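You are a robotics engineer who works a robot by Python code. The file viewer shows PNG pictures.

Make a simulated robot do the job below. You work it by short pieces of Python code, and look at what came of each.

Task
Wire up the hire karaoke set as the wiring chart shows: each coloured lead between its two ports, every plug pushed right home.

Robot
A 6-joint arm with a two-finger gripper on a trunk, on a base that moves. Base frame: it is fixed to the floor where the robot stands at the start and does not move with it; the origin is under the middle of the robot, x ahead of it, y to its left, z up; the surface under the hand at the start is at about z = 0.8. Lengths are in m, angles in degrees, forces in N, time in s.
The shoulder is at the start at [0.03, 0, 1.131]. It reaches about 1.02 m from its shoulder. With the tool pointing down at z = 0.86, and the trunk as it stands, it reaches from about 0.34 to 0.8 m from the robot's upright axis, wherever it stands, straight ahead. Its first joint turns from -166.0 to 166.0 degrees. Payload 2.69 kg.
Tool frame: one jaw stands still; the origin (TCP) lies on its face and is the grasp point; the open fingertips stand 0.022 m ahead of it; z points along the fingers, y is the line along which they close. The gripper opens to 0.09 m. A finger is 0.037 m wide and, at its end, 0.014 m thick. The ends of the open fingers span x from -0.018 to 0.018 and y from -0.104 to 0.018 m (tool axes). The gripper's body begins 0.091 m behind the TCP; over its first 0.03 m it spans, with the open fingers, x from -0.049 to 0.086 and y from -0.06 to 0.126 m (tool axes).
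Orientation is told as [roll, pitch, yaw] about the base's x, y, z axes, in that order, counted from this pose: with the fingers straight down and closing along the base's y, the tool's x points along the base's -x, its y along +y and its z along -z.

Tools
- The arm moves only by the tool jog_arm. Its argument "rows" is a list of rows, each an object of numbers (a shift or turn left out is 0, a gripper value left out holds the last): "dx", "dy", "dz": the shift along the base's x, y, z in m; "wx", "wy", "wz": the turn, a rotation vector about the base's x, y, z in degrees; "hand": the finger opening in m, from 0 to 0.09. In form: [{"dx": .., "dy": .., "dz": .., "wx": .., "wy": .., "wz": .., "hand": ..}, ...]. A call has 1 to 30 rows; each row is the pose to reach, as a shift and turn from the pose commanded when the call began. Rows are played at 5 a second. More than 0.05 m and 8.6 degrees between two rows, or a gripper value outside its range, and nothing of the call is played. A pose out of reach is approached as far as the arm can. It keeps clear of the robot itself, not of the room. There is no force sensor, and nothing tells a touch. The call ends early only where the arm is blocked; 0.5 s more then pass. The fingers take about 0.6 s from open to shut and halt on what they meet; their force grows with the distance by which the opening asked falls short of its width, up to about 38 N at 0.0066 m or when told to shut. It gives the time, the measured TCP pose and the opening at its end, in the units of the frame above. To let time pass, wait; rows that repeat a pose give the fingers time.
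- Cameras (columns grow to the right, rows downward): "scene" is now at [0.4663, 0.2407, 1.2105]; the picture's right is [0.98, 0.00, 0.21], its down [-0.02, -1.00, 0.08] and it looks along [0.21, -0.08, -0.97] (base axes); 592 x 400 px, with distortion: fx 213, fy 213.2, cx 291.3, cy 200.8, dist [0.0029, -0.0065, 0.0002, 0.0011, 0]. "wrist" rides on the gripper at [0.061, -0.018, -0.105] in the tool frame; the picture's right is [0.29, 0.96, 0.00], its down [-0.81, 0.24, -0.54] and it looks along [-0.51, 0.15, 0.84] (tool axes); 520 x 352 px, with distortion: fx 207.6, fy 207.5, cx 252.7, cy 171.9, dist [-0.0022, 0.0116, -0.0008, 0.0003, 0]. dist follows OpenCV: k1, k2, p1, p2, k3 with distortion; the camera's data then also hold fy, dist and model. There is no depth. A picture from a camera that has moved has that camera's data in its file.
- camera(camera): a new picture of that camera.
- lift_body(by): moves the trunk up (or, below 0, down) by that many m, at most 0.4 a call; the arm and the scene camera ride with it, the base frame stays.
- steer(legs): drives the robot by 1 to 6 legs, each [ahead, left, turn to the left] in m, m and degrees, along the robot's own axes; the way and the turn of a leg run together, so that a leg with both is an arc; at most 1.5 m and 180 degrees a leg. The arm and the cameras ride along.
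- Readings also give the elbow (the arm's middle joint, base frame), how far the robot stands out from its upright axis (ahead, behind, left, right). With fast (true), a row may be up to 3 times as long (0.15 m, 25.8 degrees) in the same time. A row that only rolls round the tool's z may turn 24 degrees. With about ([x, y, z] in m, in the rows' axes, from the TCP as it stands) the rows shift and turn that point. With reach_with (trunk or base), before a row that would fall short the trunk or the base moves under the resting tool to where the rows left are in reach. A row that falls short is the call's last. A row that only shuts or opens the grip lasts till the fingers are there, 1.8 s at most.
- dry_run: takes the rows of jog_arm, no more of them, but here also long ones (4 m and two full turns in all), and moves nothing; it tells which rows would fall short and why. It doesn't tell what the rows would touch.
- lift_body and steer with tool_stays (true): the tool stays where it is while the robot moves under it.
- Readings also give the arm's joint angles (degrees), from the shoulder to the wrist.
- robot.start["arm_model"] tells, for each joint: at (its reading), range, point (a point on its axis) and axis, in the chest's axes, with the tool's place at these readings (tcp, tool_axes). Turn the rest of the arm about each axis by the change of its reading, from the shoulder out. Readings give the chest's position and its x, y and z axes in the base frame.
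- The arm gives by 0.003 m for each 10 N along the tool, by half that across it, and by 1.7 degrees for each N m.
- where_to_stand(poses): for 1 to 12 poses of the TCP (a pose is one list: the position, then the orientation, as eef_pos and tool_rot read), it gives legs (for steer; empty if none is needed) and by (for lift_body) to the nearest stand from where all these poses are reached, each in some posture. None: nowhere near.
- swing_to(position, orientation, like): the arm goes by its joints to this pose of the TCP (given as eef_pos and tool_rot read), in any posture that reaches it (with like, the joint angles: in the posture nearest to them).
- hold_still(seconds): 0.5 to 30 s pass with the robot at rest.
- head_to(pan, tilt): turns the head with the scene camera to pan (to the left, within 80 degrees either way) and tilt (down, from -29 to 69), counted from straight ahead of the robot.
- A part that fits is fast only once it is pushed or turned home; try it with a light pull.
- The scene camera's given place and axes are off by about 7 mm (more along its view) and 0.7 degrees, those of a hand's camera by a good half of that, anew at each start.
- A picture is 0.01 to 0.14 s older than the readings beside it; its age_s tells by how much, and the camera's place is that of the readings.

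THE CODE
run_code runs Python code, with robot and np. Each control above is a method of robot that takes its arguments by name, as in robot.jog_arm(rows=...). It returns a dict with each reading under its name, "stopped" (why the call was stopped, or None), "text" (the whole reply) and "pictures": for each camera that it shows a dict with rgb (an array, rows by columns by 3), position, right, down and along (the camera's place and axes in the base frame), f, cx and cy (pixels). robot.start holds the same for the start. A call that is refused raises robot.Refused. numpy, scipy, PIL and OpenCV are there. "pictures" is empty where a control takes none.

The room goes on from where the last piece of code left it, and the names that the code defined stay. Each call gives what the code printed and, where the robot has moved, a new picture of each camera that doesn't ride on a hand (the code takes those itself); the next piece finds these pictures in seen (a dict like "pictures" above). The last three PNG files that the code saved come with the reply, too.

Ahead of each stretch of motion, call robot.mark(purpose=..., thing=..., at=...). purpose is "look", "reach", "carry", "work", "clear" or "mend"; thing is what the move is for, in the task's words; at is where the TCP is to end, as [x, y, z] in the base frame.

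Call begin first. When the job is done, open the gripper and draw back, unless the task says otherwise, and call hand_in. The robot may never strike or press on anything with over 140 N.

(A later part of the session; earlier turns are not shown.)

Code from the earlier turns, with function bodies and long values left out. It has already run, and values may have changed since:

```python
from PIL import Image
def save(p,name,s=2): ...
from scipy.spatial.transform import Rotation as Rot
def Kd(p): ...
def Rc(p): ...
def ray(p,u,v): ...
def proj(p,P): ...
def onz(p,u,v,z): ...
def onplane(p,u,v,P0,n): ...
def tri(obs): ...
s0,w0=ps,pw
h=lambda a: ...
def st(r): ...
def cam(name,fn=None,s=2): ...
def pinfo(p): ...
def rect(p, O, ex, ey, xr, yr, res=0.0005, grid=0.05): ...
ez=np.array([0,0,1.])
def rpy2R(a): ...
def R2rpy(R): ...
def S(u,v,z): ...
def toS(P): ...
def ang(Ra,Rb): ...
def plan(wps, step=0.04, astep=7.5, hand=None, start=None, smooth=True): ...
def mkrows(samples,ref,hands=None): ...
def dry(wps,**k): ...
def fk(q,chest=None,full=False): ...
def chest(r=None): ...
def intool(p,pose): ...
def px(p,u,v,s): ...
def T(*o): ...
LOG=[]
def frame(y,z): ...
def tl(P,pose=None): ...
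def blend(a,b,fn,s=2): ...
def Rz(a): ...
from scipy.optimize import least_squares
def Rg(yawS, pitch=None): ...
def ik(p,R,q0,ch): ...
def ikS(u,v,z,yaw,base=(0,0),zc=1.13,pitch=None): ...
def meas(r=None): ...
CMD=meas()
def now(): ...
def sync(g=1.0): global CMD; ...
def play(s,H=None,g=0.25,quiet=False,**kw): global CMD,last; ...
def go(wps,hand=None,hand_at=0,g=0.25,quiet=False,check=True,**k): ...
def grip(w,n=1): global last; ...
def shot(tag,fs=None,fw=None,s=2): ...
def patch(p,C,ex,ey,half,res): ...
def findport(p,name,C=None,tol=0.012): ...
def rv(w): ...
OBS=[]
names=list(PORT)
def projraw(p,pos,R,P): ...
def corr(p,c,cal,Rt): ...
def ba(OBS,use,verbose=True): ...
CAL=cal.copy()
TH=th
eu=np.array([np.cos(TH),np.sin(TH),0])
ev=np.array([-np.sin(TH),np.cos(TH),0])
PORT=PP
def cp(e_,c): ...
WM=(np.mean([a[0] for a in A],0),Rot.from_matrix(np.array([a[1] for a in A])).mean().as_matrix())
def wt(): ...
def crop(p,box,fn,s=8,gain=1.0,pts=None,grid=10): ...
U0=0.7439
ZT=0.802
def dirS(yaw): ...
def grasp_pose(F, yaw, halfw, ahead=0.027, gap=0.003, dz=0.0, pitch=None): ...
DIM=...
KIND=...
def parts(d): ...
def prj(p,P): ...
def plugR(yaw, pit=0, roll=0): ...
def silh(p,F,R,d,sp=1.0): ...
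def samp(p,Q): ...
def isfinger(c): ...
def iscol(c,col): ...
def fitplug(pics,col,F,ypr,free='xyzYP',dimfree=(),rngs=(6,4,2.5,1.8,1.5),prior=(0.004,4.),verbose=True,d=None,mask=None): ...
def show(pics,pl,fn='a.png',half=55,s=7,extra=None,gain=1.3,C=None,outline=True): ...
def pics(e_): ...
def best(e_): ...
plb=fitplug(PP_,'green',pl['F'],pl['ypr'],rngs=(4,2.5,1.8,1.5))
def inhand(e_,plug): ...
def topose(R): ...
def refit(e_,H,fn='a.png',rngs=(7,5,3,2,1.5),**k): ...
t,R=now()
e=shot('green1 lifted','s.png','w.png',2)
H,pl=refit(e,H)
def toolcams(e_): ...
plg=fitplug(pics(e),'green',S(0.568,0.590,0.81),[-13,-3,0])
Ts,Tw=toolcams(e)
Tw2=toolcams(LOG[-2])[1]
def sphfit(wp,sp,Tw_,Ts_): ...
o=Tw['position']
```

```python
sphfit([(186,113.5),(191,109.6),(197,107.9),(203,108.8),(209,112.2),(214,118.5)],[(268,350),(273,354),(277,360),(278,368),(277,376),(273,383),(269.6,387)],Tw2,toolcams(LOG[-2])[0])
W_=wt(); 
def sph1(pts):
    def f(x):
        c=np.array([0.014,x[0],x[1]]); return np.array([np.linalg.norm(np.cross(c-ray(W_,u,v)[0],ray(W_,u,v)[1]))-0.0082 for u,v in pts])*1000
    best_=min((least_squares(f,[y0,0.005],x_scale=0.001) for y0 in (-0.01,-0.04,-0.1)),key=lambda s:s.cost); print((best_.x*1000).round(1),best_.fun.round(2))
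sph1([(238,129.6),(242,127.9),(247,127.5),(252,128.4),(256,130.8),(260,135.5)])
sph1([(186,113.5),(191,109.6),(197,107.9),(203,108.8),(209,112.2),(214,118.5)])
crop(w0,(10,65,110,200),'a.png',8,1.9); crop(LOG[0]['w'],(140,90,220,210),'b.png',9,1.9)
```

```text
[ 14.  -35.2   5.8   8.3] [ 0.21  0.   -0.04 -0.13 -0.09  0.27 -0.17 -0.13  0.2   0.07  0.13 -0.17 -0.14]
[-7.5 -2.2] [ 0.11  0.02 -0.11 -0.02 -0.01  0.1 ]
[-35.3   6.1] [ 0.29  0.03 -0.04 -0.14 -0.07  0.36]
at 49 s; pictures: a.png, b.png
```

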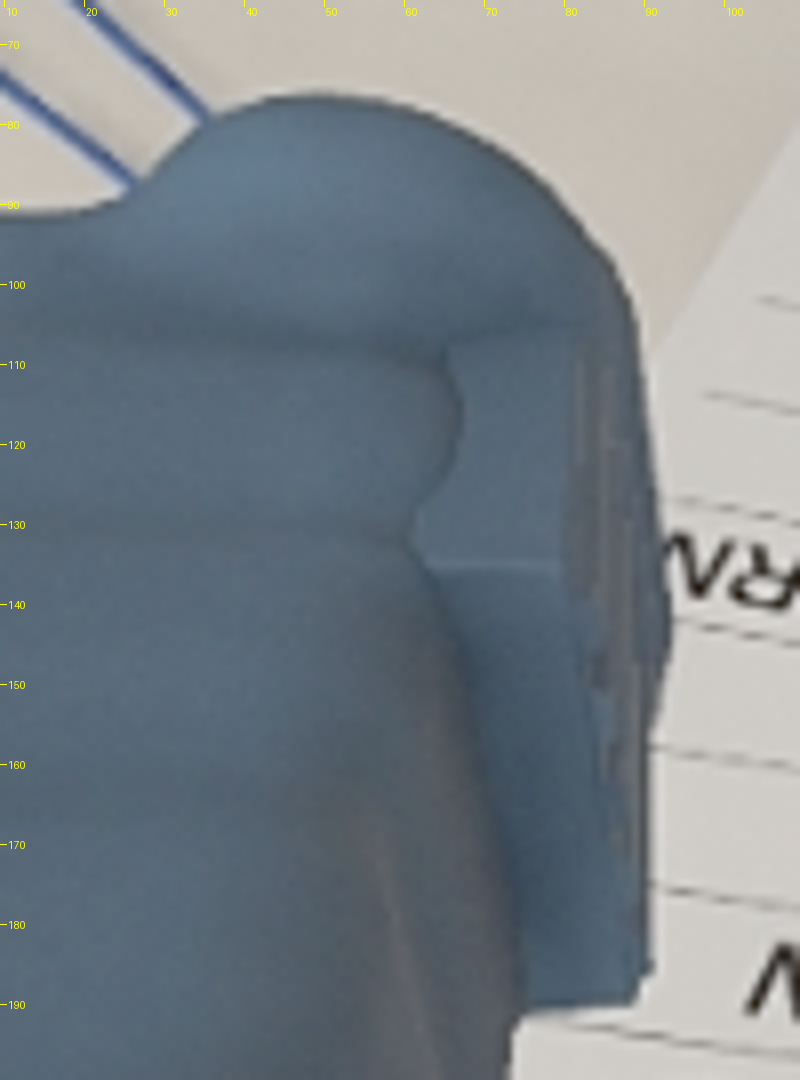

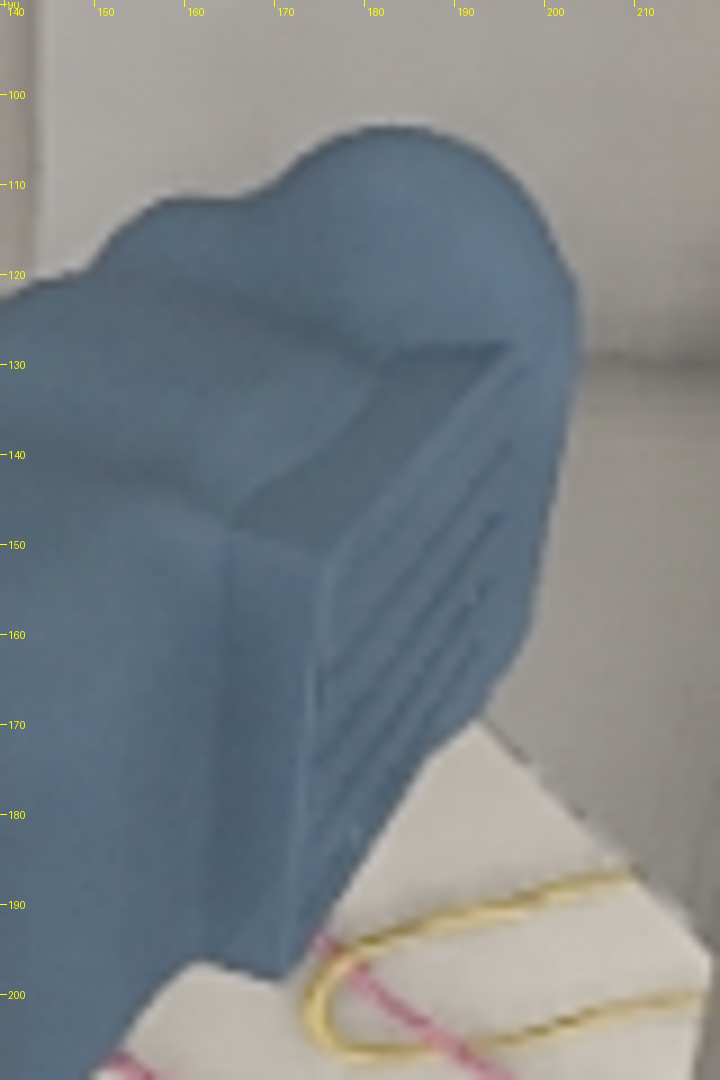

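```python
PITCH=16.
def capc(w): 
    y=-0.0076-w*1.038; return y,-0.095+np.sqrt(0.1018**2-(y+0.05)**2)
def Rgr(yaw,pitch,phi): return rv(dirS(yaw)*np.radians(phi))@Rg(yaw,pitch)
def depths(R,w):
    D=-R[2]; y,z=capc(w); return max(D@[x,yy,0.022] for x in(-.018,.018) for yy in (0,.014)), max(D@[x,y,z] for x in(-.014,.014))+0.0082
def gpose(plug,phi=22,ahead=0.0255,gap=0.001,w=None,press=0.0,lean=None,zt=None):
    yaw,pit=plug['ypr'][:2]; r=plug['d']['r']; R=Rgr(yaw,(PITCH if lean is None else lean)+min(pit,0),phi); F=plug['F']
    z=(ZT if zt is None else zt)+max(depths(R,w))-press; ph=np.radians(phi)
    lam=(r+gap+(F[2]-z)*np.sin(ph))/np.cos(ph)
    P=F-dirS(yaw)*ahead+dirS(yaw+90)*lam; P[2]=z; return P,R
G,Rr=gpose(plg,w=0.021); G2,_=gpose(plg,w=0.0135,gap=-0.001,press=0.0015)
print(toS(G),toS(G2),depths(Rr,0.021),depths(Rr,0.0135),toS(best(e)[0])-toS(CMD[0]))
robot.mark(purpose='mend',thing='green lead, first plug',at=G2.tolist())
ax=rv(dirS(plg['ypr'][0])*np.radians(22))@ez
go([(G+ax*0.025,Rr),(G,Rr)],step=0.015,hand=0.021)
e=shot('green1 at2','s.png','w.png',2); PP_=pics(e)
plb=fitplug(PP_,'green',plg['F'],plg['ypr'],rngs=(4,2.5,1.8,1.5)); show(PP_,plb); print('in tool',tl(plb['F'],best(e)),'rear',tl(plb['F']-plb['R'][:,0]*0.031,best(e)),toS(best(e)[0]))
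```

```text
[0.5452 0.5944 0.8283] [0.5451 0.5939 0.8241] (np.float64(0.023572225852160036), np.float64(0.026315817771832895)) (np.float64(0.023572225852160036), np.float64(0.021652630269319465)) [ 0.0008  0.0007 -0.0014]
t 50.5 uvz [0.5463 0.5935 0.8298] err mm [ 1.1 -0.8  1.5] aerr 0.48 w 0.0207 q [-56.4, 52.0, 0.0, 69.6, -3.7, 33.2, 68.1] zc 0.9902
green F [0.5698 0.5863 0.8101] ypr [-12.4  -2.6   0. ] tip [0.5991 0.5798 0.8087] {} n [(35, 65), (97, 32)] med 0.17
in tool [-0.0221 -0.0086  0.0208] rear [ 0.0077 -0.0084  0.0125] [0.5448 0.5944 0.8275]
at 50 s; pictures: scene, s.png, w.png, a.png
```

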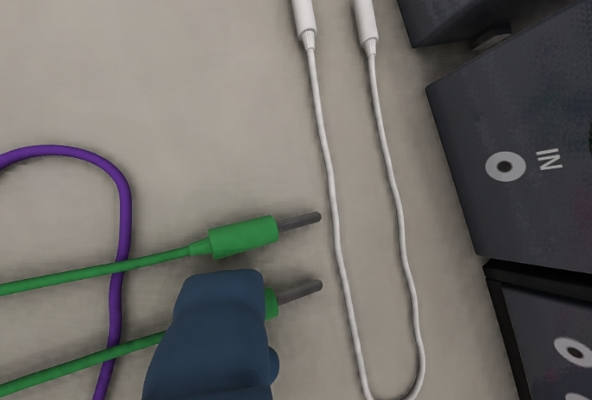

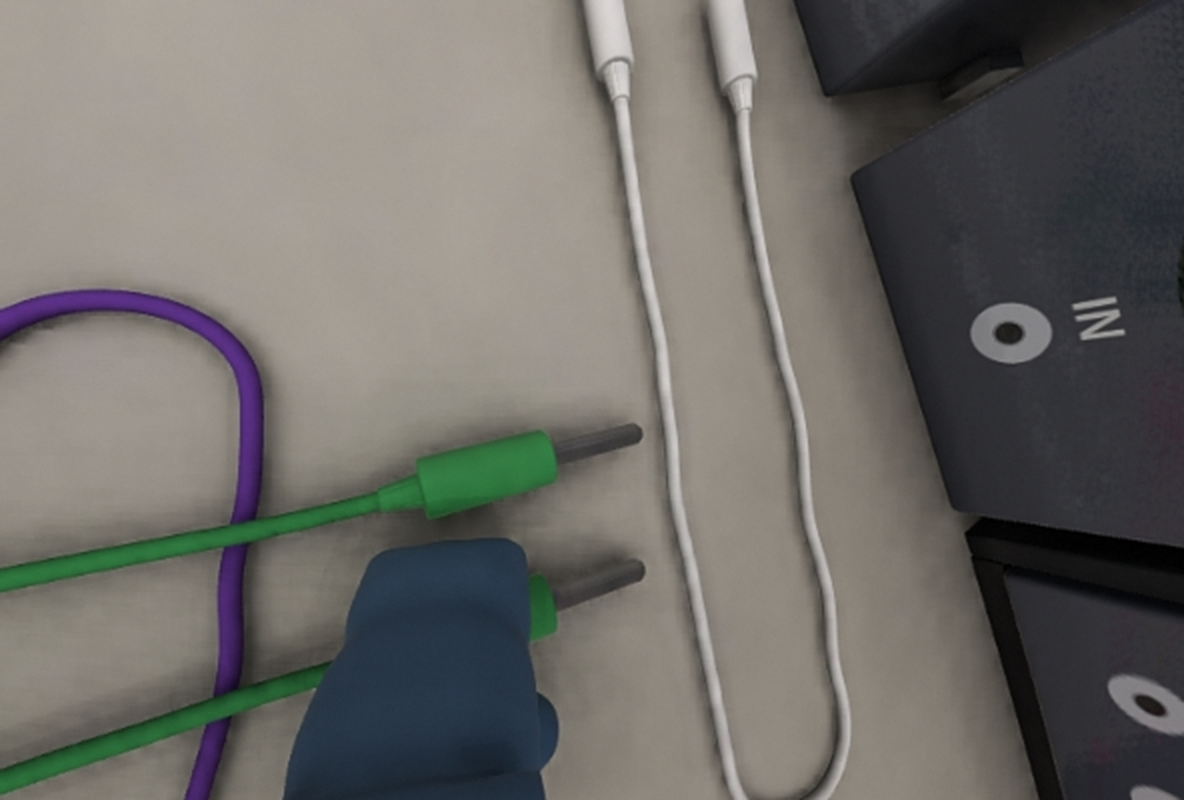

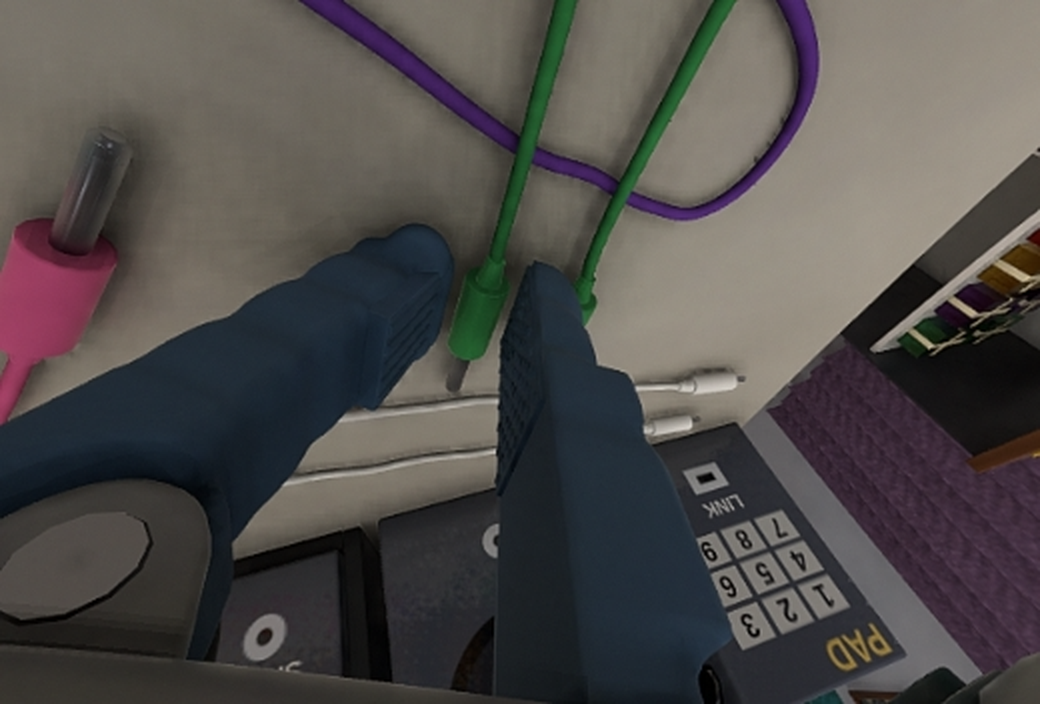

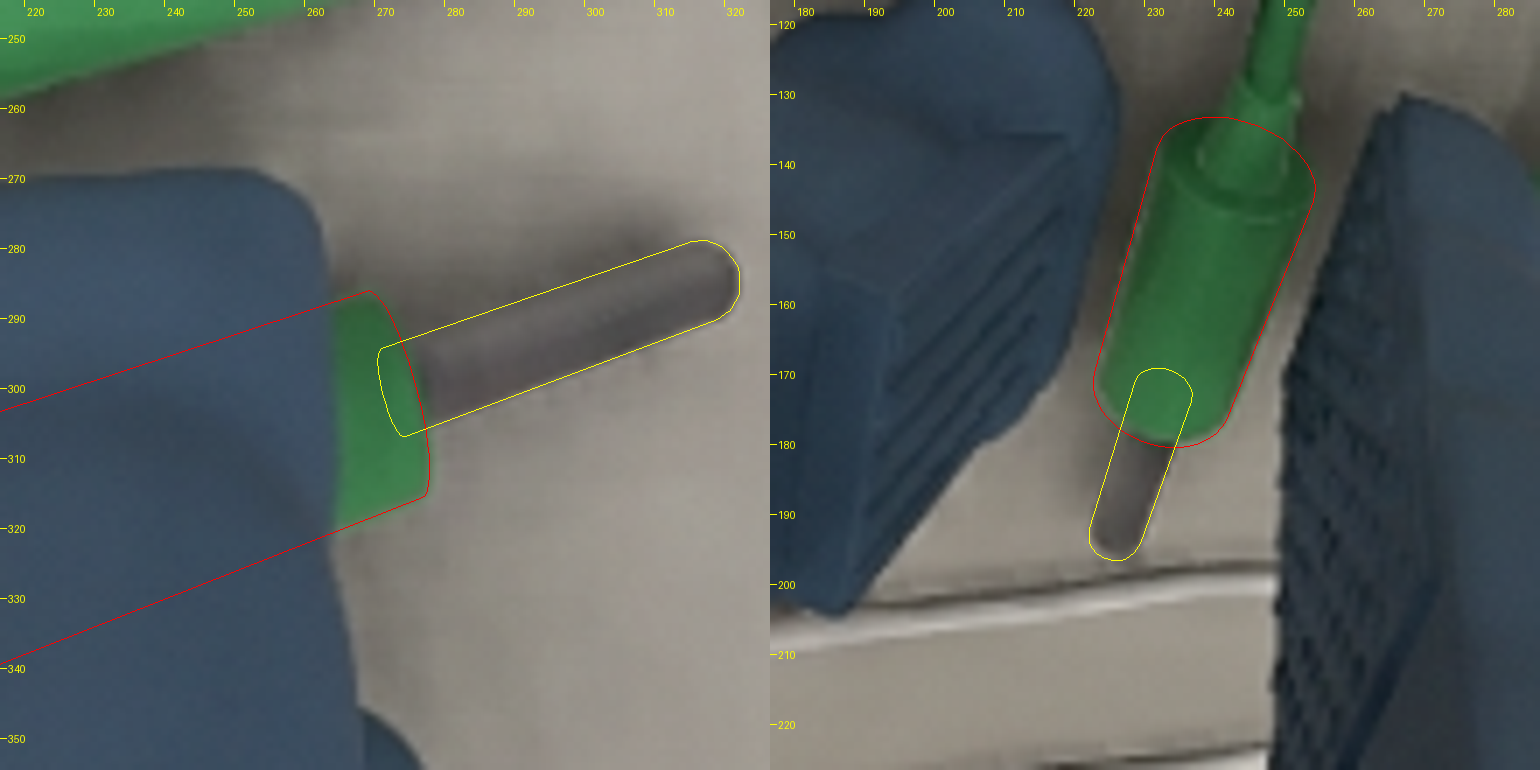

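```python
def close_on(G,G2,Rr,wmid,wfin=0.0):
    t,R=now(); d=G2-G
    play([(t+d*0.3,R),(t+d*0.7,R),(t+d,R),(t+d,R)],[wmid,wmid,wmid,wfin],g=0)
close_on(G,G2-S(0,0,0.0005),Rr,0.017)
e=shot('green1 closed','s.png','w.png',2)
H=inhand(LOG[-2],plb); H['F']+=[0,0.002,-0.004]
H,pl=refit(e,H,rngs=(4,3,2,1.5))
```

```text
t 51.5 uvz [0.5453 0.5936 0.8247] err mm [-0.1 -0.2  0.8] aerr 0.39 w 0.0113 q [-56.3, 52.2, 0.0, 70.1, -3.4, 32.2, 67.9] zc 0.9902
green F [0.5705 0.5873 0.8101] ypr [-15.5  -1.5   0. ] tip [0.5994 0.5793 0.8093] {} n [(42, 72), (42, 37)] med 0.14
  in tool F [-21.9  -5.8  16.9] lean 13.5 side -2.7
at 52 s; pictures: scene, s.png, w.png, a.png
```

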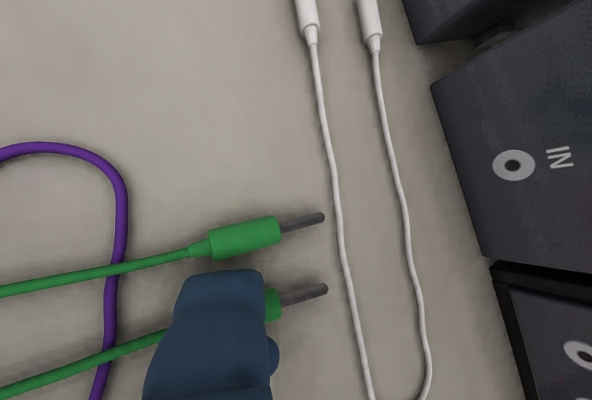

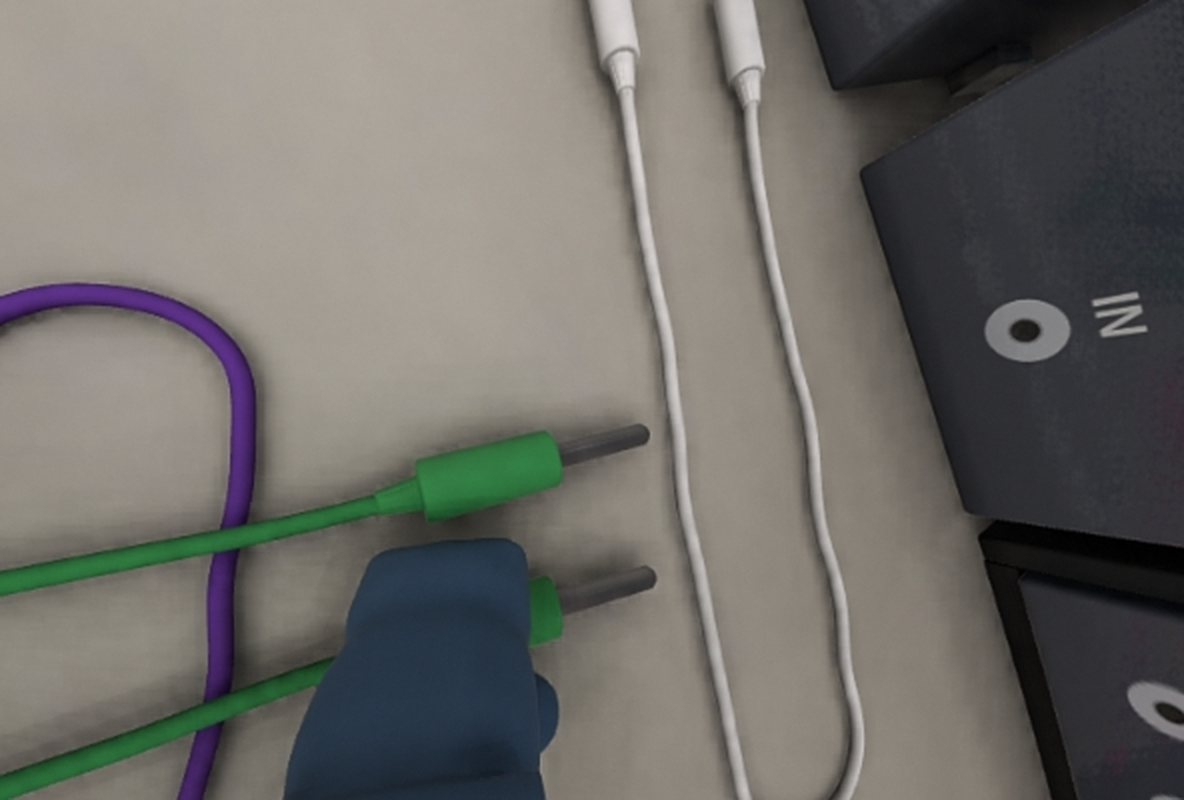

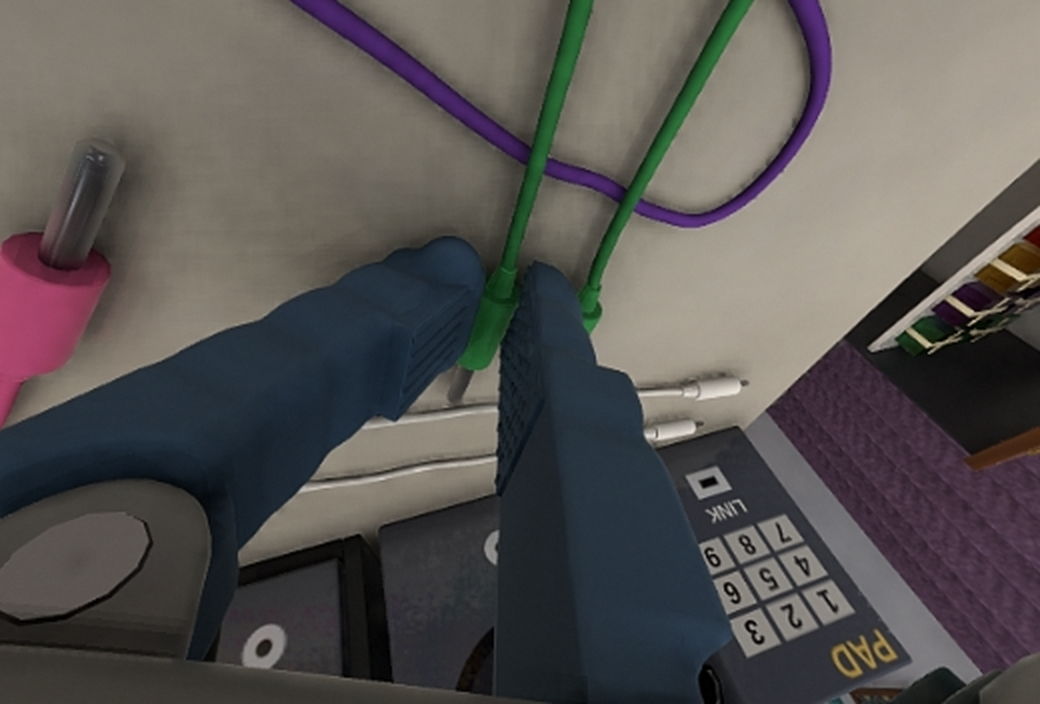

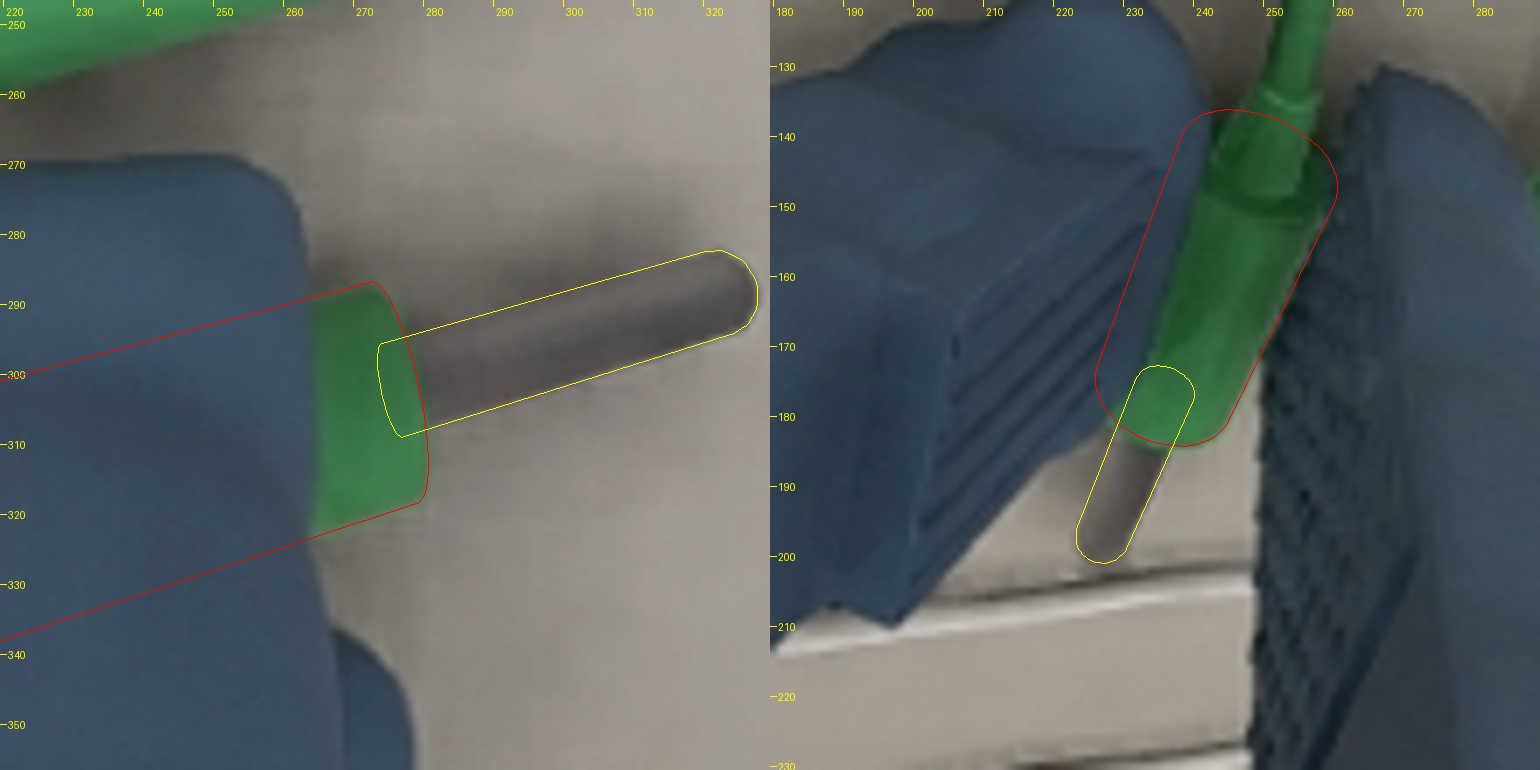

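```python
robot.mark(purpose='carry',thing='green lead, first plug',at=(PORT['RIN']-eu*0.08+S(0,0.005,0.02)).tolist())
t,R=now(); go([(t+S(0,0,0.03),R),(t+S(-0.03,-0.03,0.13),Rgr(-10,18,8))],step=0.03)
e=shot('green1 lifted','s.png','w.png',2)
H,pl=refit(e,H)
```

```text
t 53.4 uvz [0.5156 0.5636 0.9506] err mm [ 0.2 -0.1 -3.3] aerr 0.50 w 0.0113 q [-59.9, 44.2, 0.0, 63.5, -15.1, 57.8, 71.5] zc 0.9901
green F [0.5427 0.5541 0.9401] ypr [-13.3   4.6   0. ] tip [0.5718 0.5472 0.9425] {} n [(44, 106), (49, 38)] med 0.20
  in tool F [-24.3  -5.8  17.8] lean 13.2 side -2.2
at 53 s; pictures: scene, s.png, w.png, a.png
```

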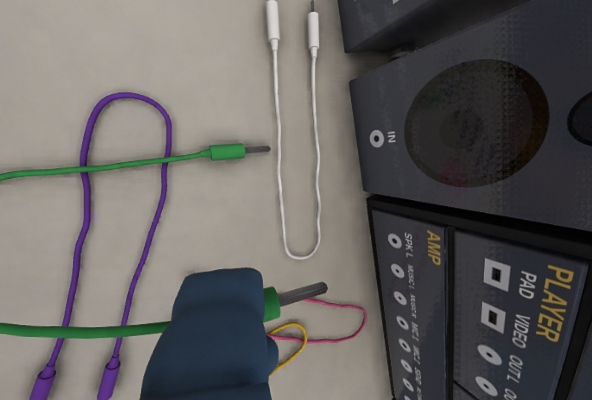

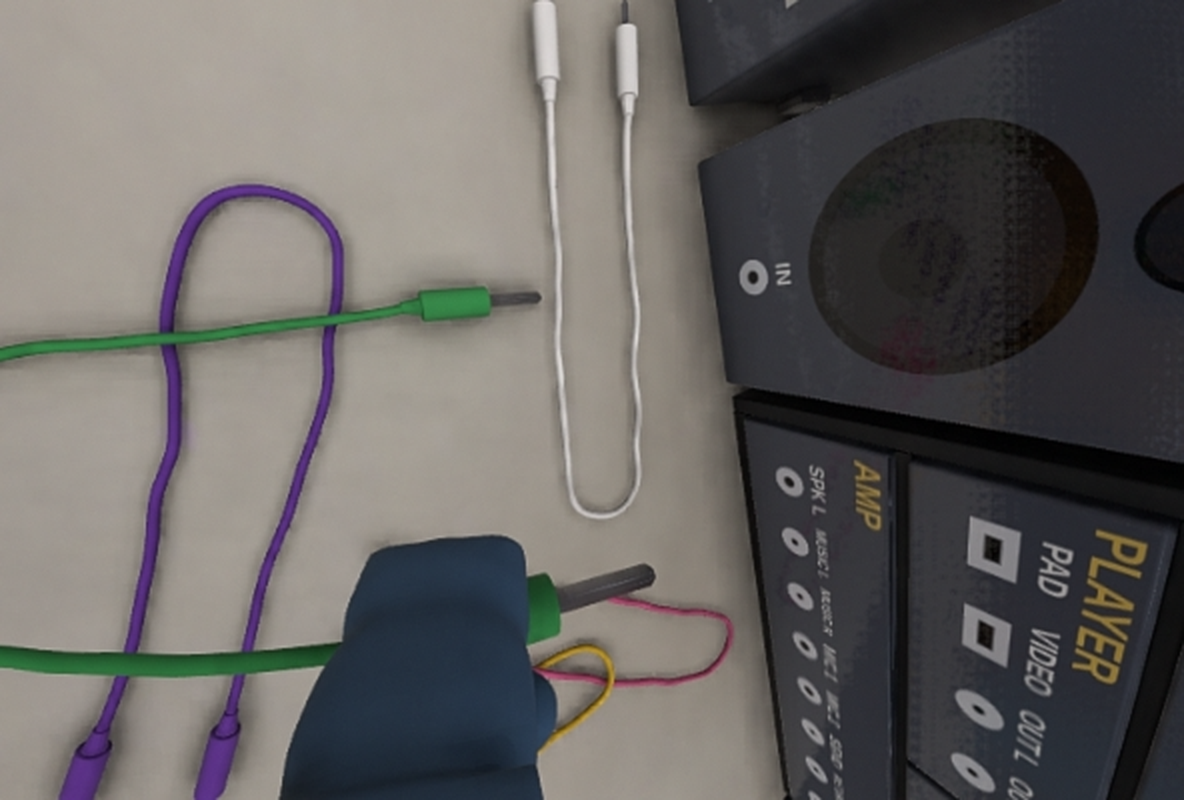

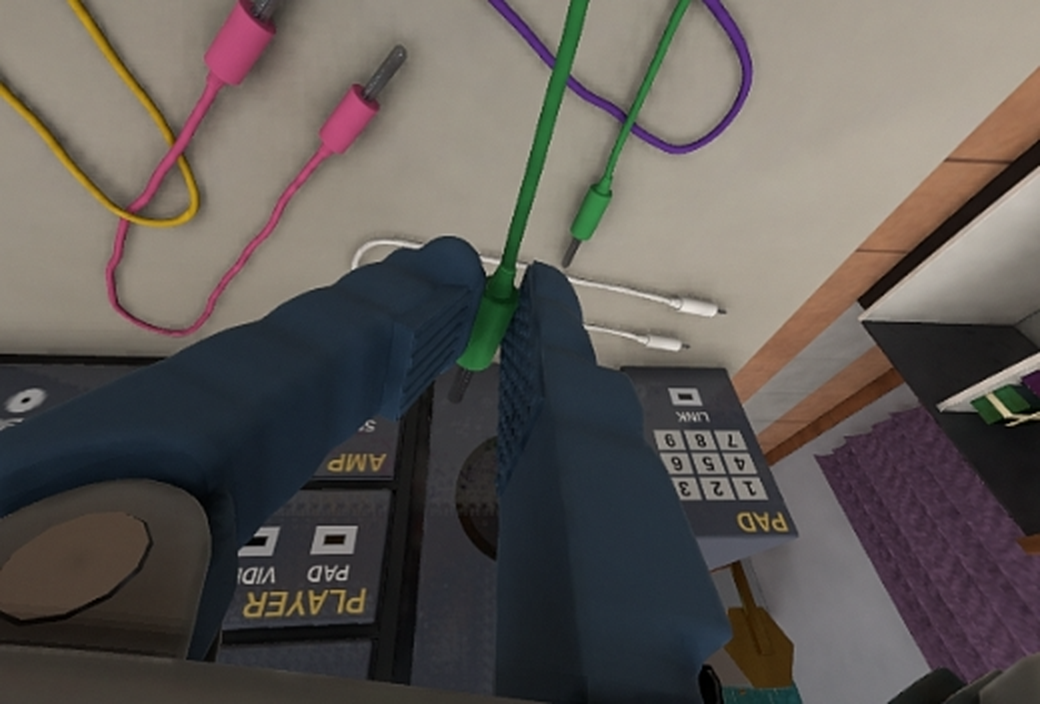

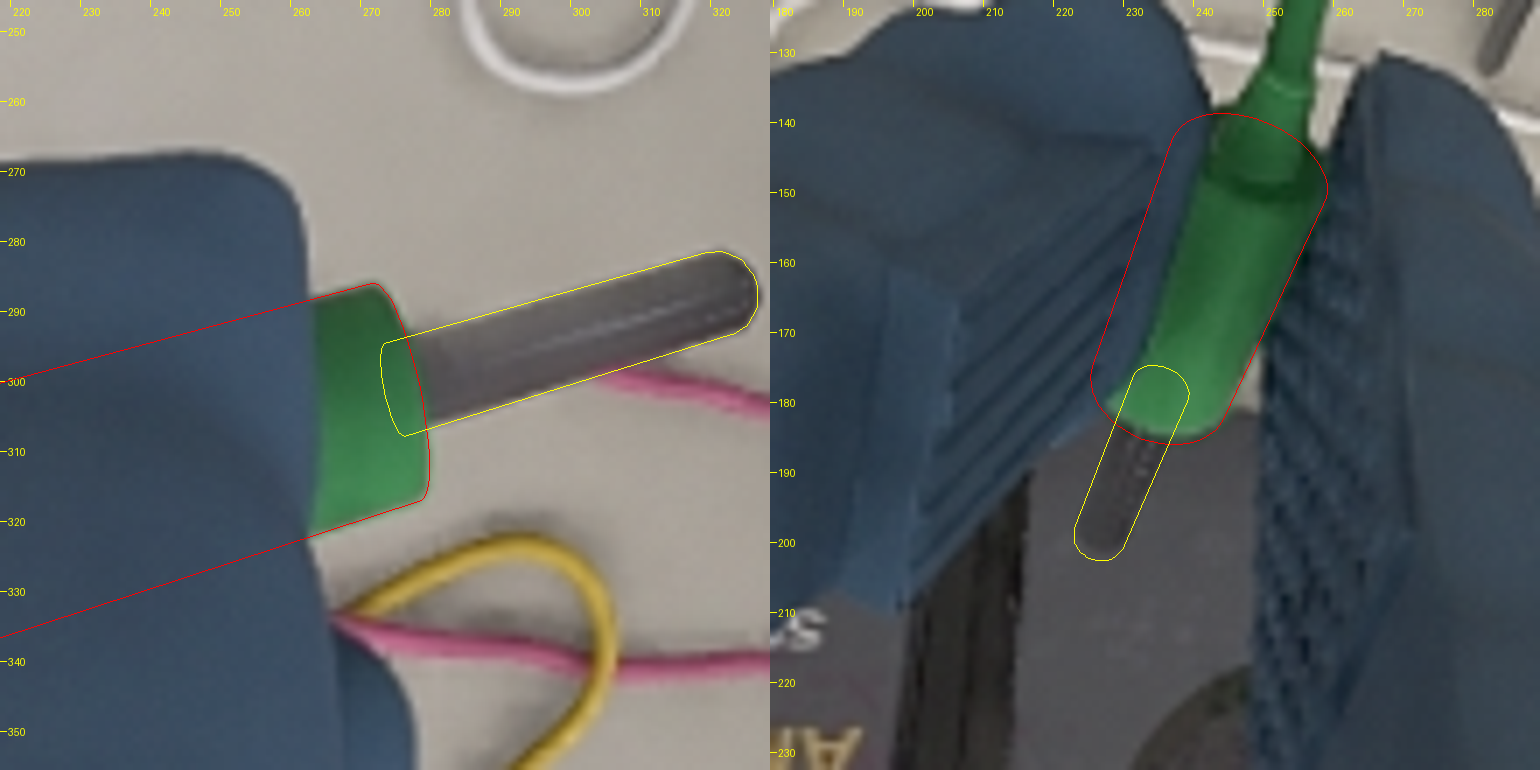

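```python
def hd(e_): return abs(e_['head'][0]+10)<.6 and abs(e_['head'][1]-20)<.6
def nominal():
    global WM,SM
    A=[intool(x['w'],x['pose']) for x in LOG]; WM=(np.mean([a[0] for a in A],0),Rot.from_matrix(np.array([a[1] for a in A])).mean().as_matrix())
    A=[intool(x['s'],best0(x,False)) for x in LOG if hd(x)]; SM=(np.mean([a[0] for a in A],0),Rot.from_matrix(np.array([a[1] for a in A])).mean().as_matrix())
def best0(e_,useS=True):
    c=[e_['pose']]
    for k,M in (('w',WM),)+((('s',SM),) if useS and hd(e_) else ()):
        R=Rc(e_[k])@M[1].T; c.append((e_[k]['position']-e_['pose'][1]@M[0],R))
    w=np.array([.6,1,1][:len(c)]); return np.average([a[0] for a in c],0,w),Rot.from_matrix(np.array([a[1] for a in c])).mean(w).as_matrix()
SM=None; nominal(); print(WM[0],SM[0])
def campose(t,R,c,K2):
    if c=='w': return t+R@(WM[0]+K2[0:3]), R@WM[1]@rv(K2[3:6])
    return t+R@(SM[0]+K2[6:9])+K2[12:15], rv(K2[15:18])@R@SM[1]@rv(K2[9:12])
def withpose(p,pos,R):
    q=dict(p); q.update(position=pos,right=R[:,0],down=R[:,1],along=R[:,2]); return q
def detect(e_,tol=0.008):
    if 'obs' not in e_:
        e_['obs']={}
        for c in 'sw':
            p=cp(e_,c); o={k:findport(p,k,tol=tol) for k in PORT}; e_['obs'][c]={k:v[0] for k,v in o.items() if v}
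    return e_['obs']
def ba2(E):
    global PORT,K2,CAL,TH,eu,ev,U0
    old=[o for o in OBS if o[1]=='s' and not hd(o[0])]
    E=[x for x in E if sum(len(v) for c,v in detect(x,0.012).items() if c=='w' or hd(x))>0]; X0=[best0(x) for x in E]
    sig=np.repeat([.004,.008,.007,.012,.007,.012,.007,.012],3); nP=len(names); P0={k:toS(PORT[k]) for k in names}
    def unpack(x):
        k2=x[:24]*sig; P=x[26:26+3*nP].reshape(-1,3); N=x[26+3*nP:].reshape(-1,6)
        th=TH+x[24]*0.01; a=np.array([np.cos(th),np.sin(th),0]); b=np.array([-np.sin(th),np.cos(th),0])
        return k2,th,{k:(U0+x[25]*0.01+P[i,0]*0.0003)*a+(P0[k][1]+P[i,1]*0.01)*b+(P0[k][2]+P[i,2]*0.01)*ez for i,k in enumerate(names)},N
    def f(x,rep=False):
        k2,th,PP,N=unpack(x); r=[x[:24],x[24:26]*.3,(x[26:26+3*nP].reshape(-1,3)*[1,.3,.3]).ravel(),x[26+3*nP:]]
        for grp in (['SPKR','RET','SEND','MIC2','MIC1','MUSR','MUSL','SPKL'],['EOUT','EIN','OUTR','OUTL','PVID','PPAD'],['MICA','MICB','SVID'],['RIN','LIN']):
            zz=np.array([PP[k][2] for k in grp]); r.append((zz-zz.mean())/0.0002)
        for i,x_ in enumerate(E):
            t=X0[i][0]+N[i,:3]*0.0007; R=rv(N[i,3:]*0.001)@X0[i][1]; s_=''
            for c,o in x_['obs'].items():
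                if o and (c=='w' or hd(x_)):
                    d=projraw(x_[c],*campose(t,R,c,k2),np.array([PP[k] for k in o]))-np.array(list(o.values())); r.append(d.ravel()/0.12); s_+=' %s %d %.2f'%(c,len(o),np.sqrt((d**2).mean()))
            if rep: print('  ',x_['tag'].ljust(15),s_,N[i].round(1))
        for j,(x_,c,o) in enumerate(old):
            n=N[len(E)+j]; R=Rc(x_[c]); pos=x_[c]['position']+R@k2[18:21]+k2[12:15]+n[:3]*0.001; R=rv(n[3:]*0.0015)@rv(k2[15:18])@R@rv(k2[21:24])
            r.append((projraw(x_[c],pos,R,np.array([PP[k] for k in o]))-np.array(list(o.values()))).ravel()/0.12)
        return np.concatenate(r)
    s=least_squares(f,np.zeros(26+3*nP+6*(len(E)+len(old))),loss='soft_l1',f_scale=2); k2,th,PP,N=unpack(s.x); sd=np.sqrt(np.diag(np.linalg.inv(s.jac.T@s.jac)))[:24]*sig
    f(s.x,True)
    for i,nm in enumerate(['wrist','scene','world','oldscene']): print(nm,(k2[6*i:6*i+3]*1000).round(1),np.degrees(k2[6*i+3:6*i+6]).round(2),'sd',(sd[6*i:6*i+3]*1000).round(1))
    K2=k2; PORT=PP; TH=th; U0+=s.x[25]*0.01; eu=np.array([np.cos(TH),np.sin(TH),0]); ev=np.array([-np.sin(TH),np.cos(TH),0]); print('TH',np.degrees(TH),'U0',U0,toS(PORT['SPKR']),toS(PORT['LIN']))
ba2(LOG)
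```

```text
[ 0.0611 -0.0181 -0.1055] [-0.0175  0.0796 -0.0638]
   chart on         w 2 0.04 [-1.2  0.3  0.2  0.3  0.8  0.4]
   chart closed     w 3 0.02 [ 0.5 -0.5 -0.1 -0.1  0.3 -0.2]
   chart lift       w 4 0.03 [ 0.3 -0.   0.  -0.4 -0.9 -0.1]
   chart over       w 6 0.06 [ 0.1  0.   1.4  1.2 -0.4  0.2]
   chart down       w 4 0.11 [-0.3  0.3  0.2  0.3 -0.2  0.4]
   chart left       w 7 0.09 [ 0.3 -0.4 -1.1 -1.4  0.1 -0.1]
   ports R          s 7 0.04 w 13 0.03 [-0.3  0.2  0.2 -0.1  0.1 -0.5]
   green1 hover     s 7 0.04 w 1 0.04 [ 1.3  0.1 -0.   0.2 -0.3  0.1]
   green1 at        s 5 0.13 w 2 0.05 [ 0.2 -0.1 -1.7 -0.9  0.3 -0.5]
   green1 lifted    s 7 0.03 w 1 0.01 [ 0.  -0.4 -0.4  0.2  0.1 -0.1]
   green1 at2       s 1 0.03 w 2 0.04 [-0.3 -0.4 -0.5  0.3  0.2  0.1]
   green1 closed    s 1 0.05 w 2 0.04 [-1.2 -0.  -0.  -0.6 -0.1 -0.2]
   green1 lifted    s 12 0.06 w 3 0.05 [ 0.2  0.1  2.1  0.8 -0.5  0.2]
wrist [ 0.4 -0.3 -0.2] [-0.28 -0.44 -0.25] sd [0.5 0.6 0.8]
scene [-0.6 -3.8  3.4] [-0.21 -0.02  0.11] sd [0.6 0.7 0.9]
world [-1.5  1.2  2.8] [-0.03 -0.03 -0.09] sd [0.6 0.5 0.5]
oldscene [0.1 2.4 4.3] [-0.27 -0.06  0.14] sd [0.6 0.6 1. ]
TH 6.624773955951069 U0 0.744281256343565 [0.7443 0.1072 0.8482] [0.7442 0.597  0.8364]
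at 53 s; pictures: none, as the robot has not moved
```

```python
def cp(e_,c,pose=None):
    t,R=pose or e_.get('reg') or best0(e_)
    if c=='w' or hd(e_): return withpose(e_[c],*campose(t,R,c,K2))
    R_=Rc(e_[c]); return withpose(e_[c],e_[c]['position']+R_@K2[18:21]+K2[12:15],rv(K2[15:18])@R_@rv(K2[21:24]))
def reg(e_,verbose=True):
    e_.pop('obs',None); e_.pop('reg',None); ob=detect(e_,0.007); t0,R0_=best0(e_)
    def f(x):
        t=t0+x[:3]*0.0007; R=rv(x[3:]*0.001)@R0_; r=[x]
        for c,o in ob.items():
            if o and (c=='w' or hd(e_)): r.append((projraw(e_[c],*campose(t,R,c,K2),np.array([PORT[k] for k in o]))-np.array(list(o.values()))).ravel()/0.12)
        return np.concatenate(r)
    s=least_squares(f,np.zeros(6),loss='soft_l1',f_scale=2); e_['reg']=(t0+s.x[:3]*0.0007,rv(s.x[3:]*0.001)@R0_)
    if verbose: print('  reg',{c:list(o) for c,o in ob.items()},'rms %.2f'%(np.sqrt((s.fun[6:]**2).mean())*.12 if len(s.fun)>6 else 0),'d',(s.x[:3]*.7).round(1),'vs cmd',((toS(e_['reg'][0])-toS(e_['cmd'][0]))*1000).round(1))
def best(e_): return e_.get('reg') or best0(e_)
_shot=shot
def shot(tag,fs=None,fw=None,s=2):
    e_=_shot(tag,fs,fw,s); reg(e_); return e_
def both(e_,fn='v.png',s=1.6):
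    a=Image.fromarray(e_['s']['rgb']);b=Image.fromarray(e_['w']['rgb']).rotate(180)
    I=Image.new('RGB',(a.width+b.width,a.height)); I.paste(a,(0,0)); I.paste(b,(a.width,0)); I.resize((int(I.width*s),int(I.height*s)),Image.LANCZOS).save(fn)
reg(e); H,pl=refit(e,H,None)
go([(S(0.53,0.50,1.15),Rg(-5,35)),(S(0.58,0.40,1.36),Rg(0,50)),(S(0.66,0.17,1.37),Rg(0,50))],step=0.035)
e=shot('green1 high'); both(e)
```

```text
reg {'s': ['RET', 'SEND', 'MIC2', 'MIC1', 'MUSR', 'MUSL', 'SPKL', 'LIN', 'OUTR', 'OUTL', 'PVID', 'PPAD'], 'w': ['SEND', 'PPAD', 'LINK']} rms 0.05 d [0.1 0.1 1.4] vs cmd [ 0.4  0.  -0.8]
green F [0.5439 0.5524 0.9402] ypr [-13.4   4.6   0. ] tip [0.573  0.5455 0.9426] {} n [(44, 106), (50, 40)] med 0.16
  in tool F [-23.5  -6.8  19.5] lean 13.2 side -2.2
t 58.3 uvz [0.6611 0.1698 1.3703] err mm [ 1.1 -0.2  0.3] aerr 0.16 w 0.0113 q [-27.8, 13.2, 0.0, 59.6, -18.7, 60.2, 23.5] zc 0.991
  reg {'s': ['RET', 'EOUT', 'EIN', 'MICB', 'MICA'], 'w': []} rms 0.06 d [-0.1  0.5  0.7] vs cmd [1.  0.6 0.6]
at 59 s; pictures: scene, v.png
```

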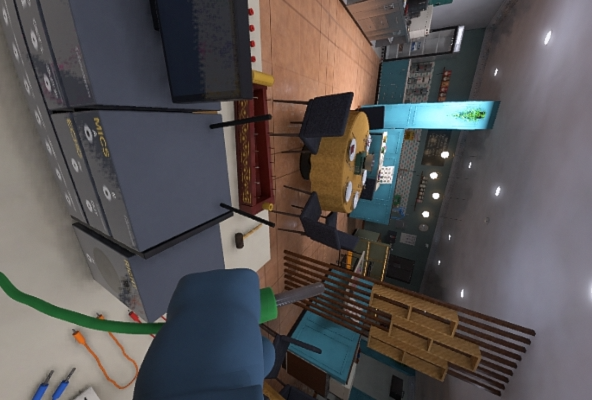

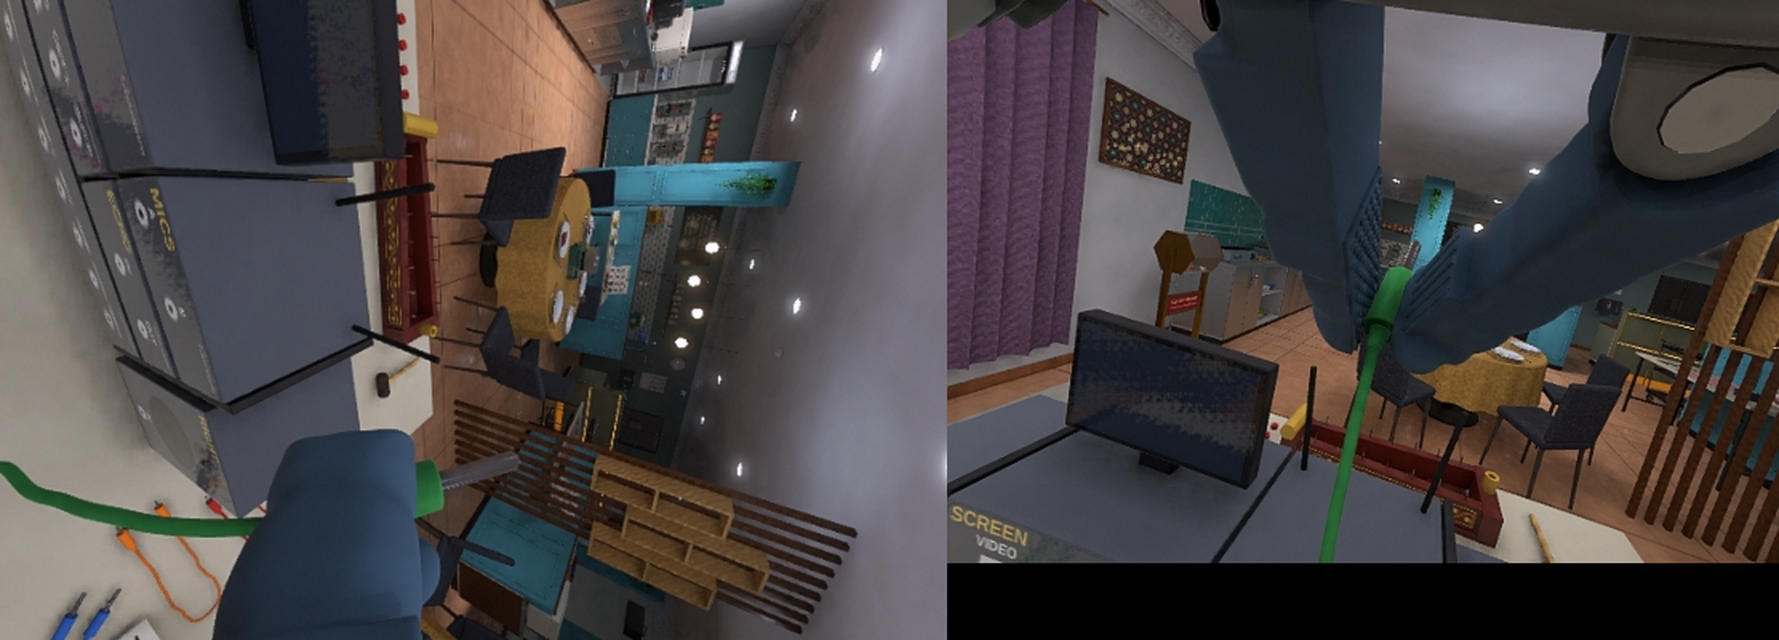

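```python
robot.mark(purpose='look',thing='green lead, hanging end',at=CMD[0].tolist())
last=robot.head_to(pan=50,tilt=0); e=shot('green1 hang','s.png',None,2)
```

```text
reg {'s': ['RET', 'SEND', 'MUSR', 'MUSL', 'LIN', 'EOUT', 'EIN', 'OUTR', 'OUTL', 'PVID', 'PPAD', 'MICB', 'MICA'], 'w': []} rms 0.00 d [0. 0. 0.] vs cmd [ 1.1  0.2 -0.5]
at 61 s; pictures: scene, s.png
```

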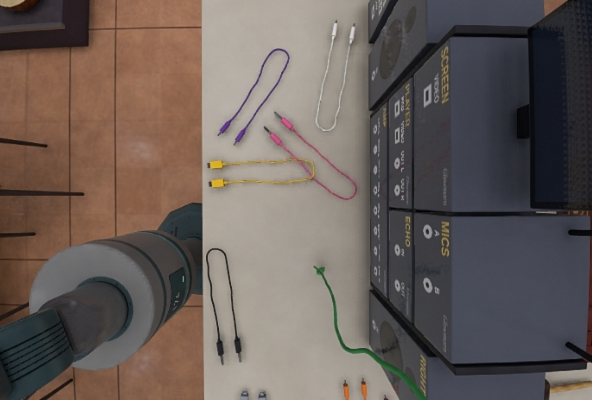

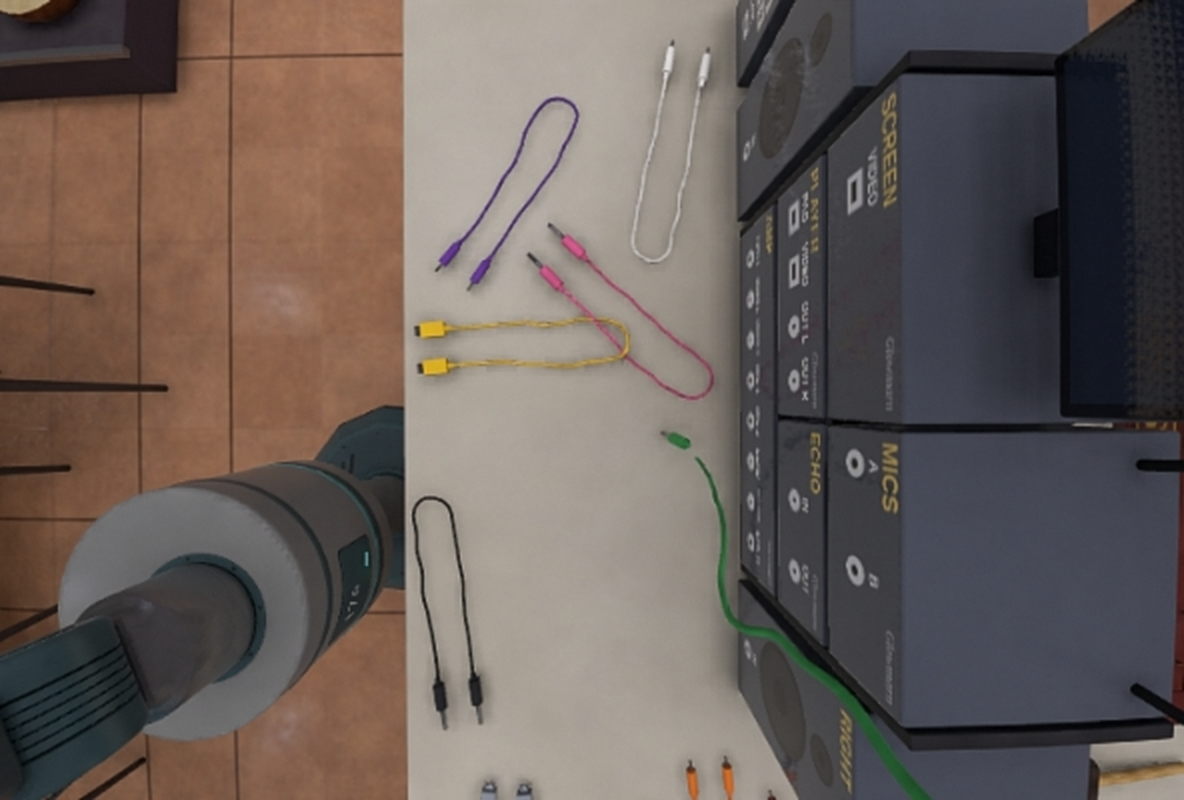

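```python
def ipose(H,port,stand,phi=0.0,tilt=0.0):
    # tool pose that puts the plug's axis on the port's, its tip `stand` short of the panel
    d=DIM[KIND[H['col']]]; a=H['R'][:,0]
    if 'h' in d:
        l=H['R'][:,1]*np.sign(H['R'][1,1])
    else:
        l=np.array([0,1.,0]); l=l-a*(l@a); l/=np.linalg.norm(l)
    B=np.stack([a,l,np.cross(a,l)],1); R=plugR(0,tilt,phi)@B.T
    tip=H['F']+a*d['T']
    return PORT[port]-eu*stand-R@tip,R
def report(pl,port):
    d=(toS(pl['tip'])-toS(PORT[port]))*1000; f=(toS(pl['F'])-toS(PORT[port]))*1000
    print('  tip-port',d.round(1),' face-port',f.round(1),'ypr',np.round(pl['ypr'],1)); return d
P,R=ipose(H,'RIN',0.015); print(toS(P),R2rpy(R))
robot.mark(purpose='carry',thing='green lead to RIGHT IN',at=P.tolist())
last=robot.head_to(pan=-10,tilt=20)
go([(S(0.64,0.16,1.25),Rg(0,42)),(S(0.55,0.03,1.08),Rg(0,28)),(S(0.58,-0.03,0.93),R),(P-eu*0.025+S(0,0,0.005),R),(P,R)],step=0.035)
e=shot('green1 pre'); both(e)
H,pl=refit(e,H); report(pl,'RIN')
```

```text
[ 0.6717 -0.0272  0.8498] [  0.     -13.2125   8.8487]
t 68.0 uvz [ 0.6699 -0.0272  0.8499] err mm [-1.7  0.   0.1] aerr 0.49 w 0.0113 q [-4.0, 36.1, 0.0, 94.1, 2.3, 36.5, -6.4] zc 0.9901
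  reg {'s': ['RIN'], 'w': ['SPKR', 'RET', 'SEND', 'MIC2', 'RIN']} rms 0.10 d [-0.1 -0.8  0.7] vs cmd [-2.1 -1.2  0.1]
green F [ 0.6966 -0.0341  0.8363] ypr [-0.3 -0.1  0. ] tip [ 0.7266 -0.0343  0.8363] {} n [(45, 89), (48, 24)] med 0.18
  in tool F [-23.4  -6.9  19.5] lean 13.3 side -2.5
  tip-port [-17.6  -1.4   0.1]  face-port [-47.6  -1.2   0.1] ypr [-0.3 -0.1  0. ]
at 68 s; pictures: scene, v.png, a.png
```

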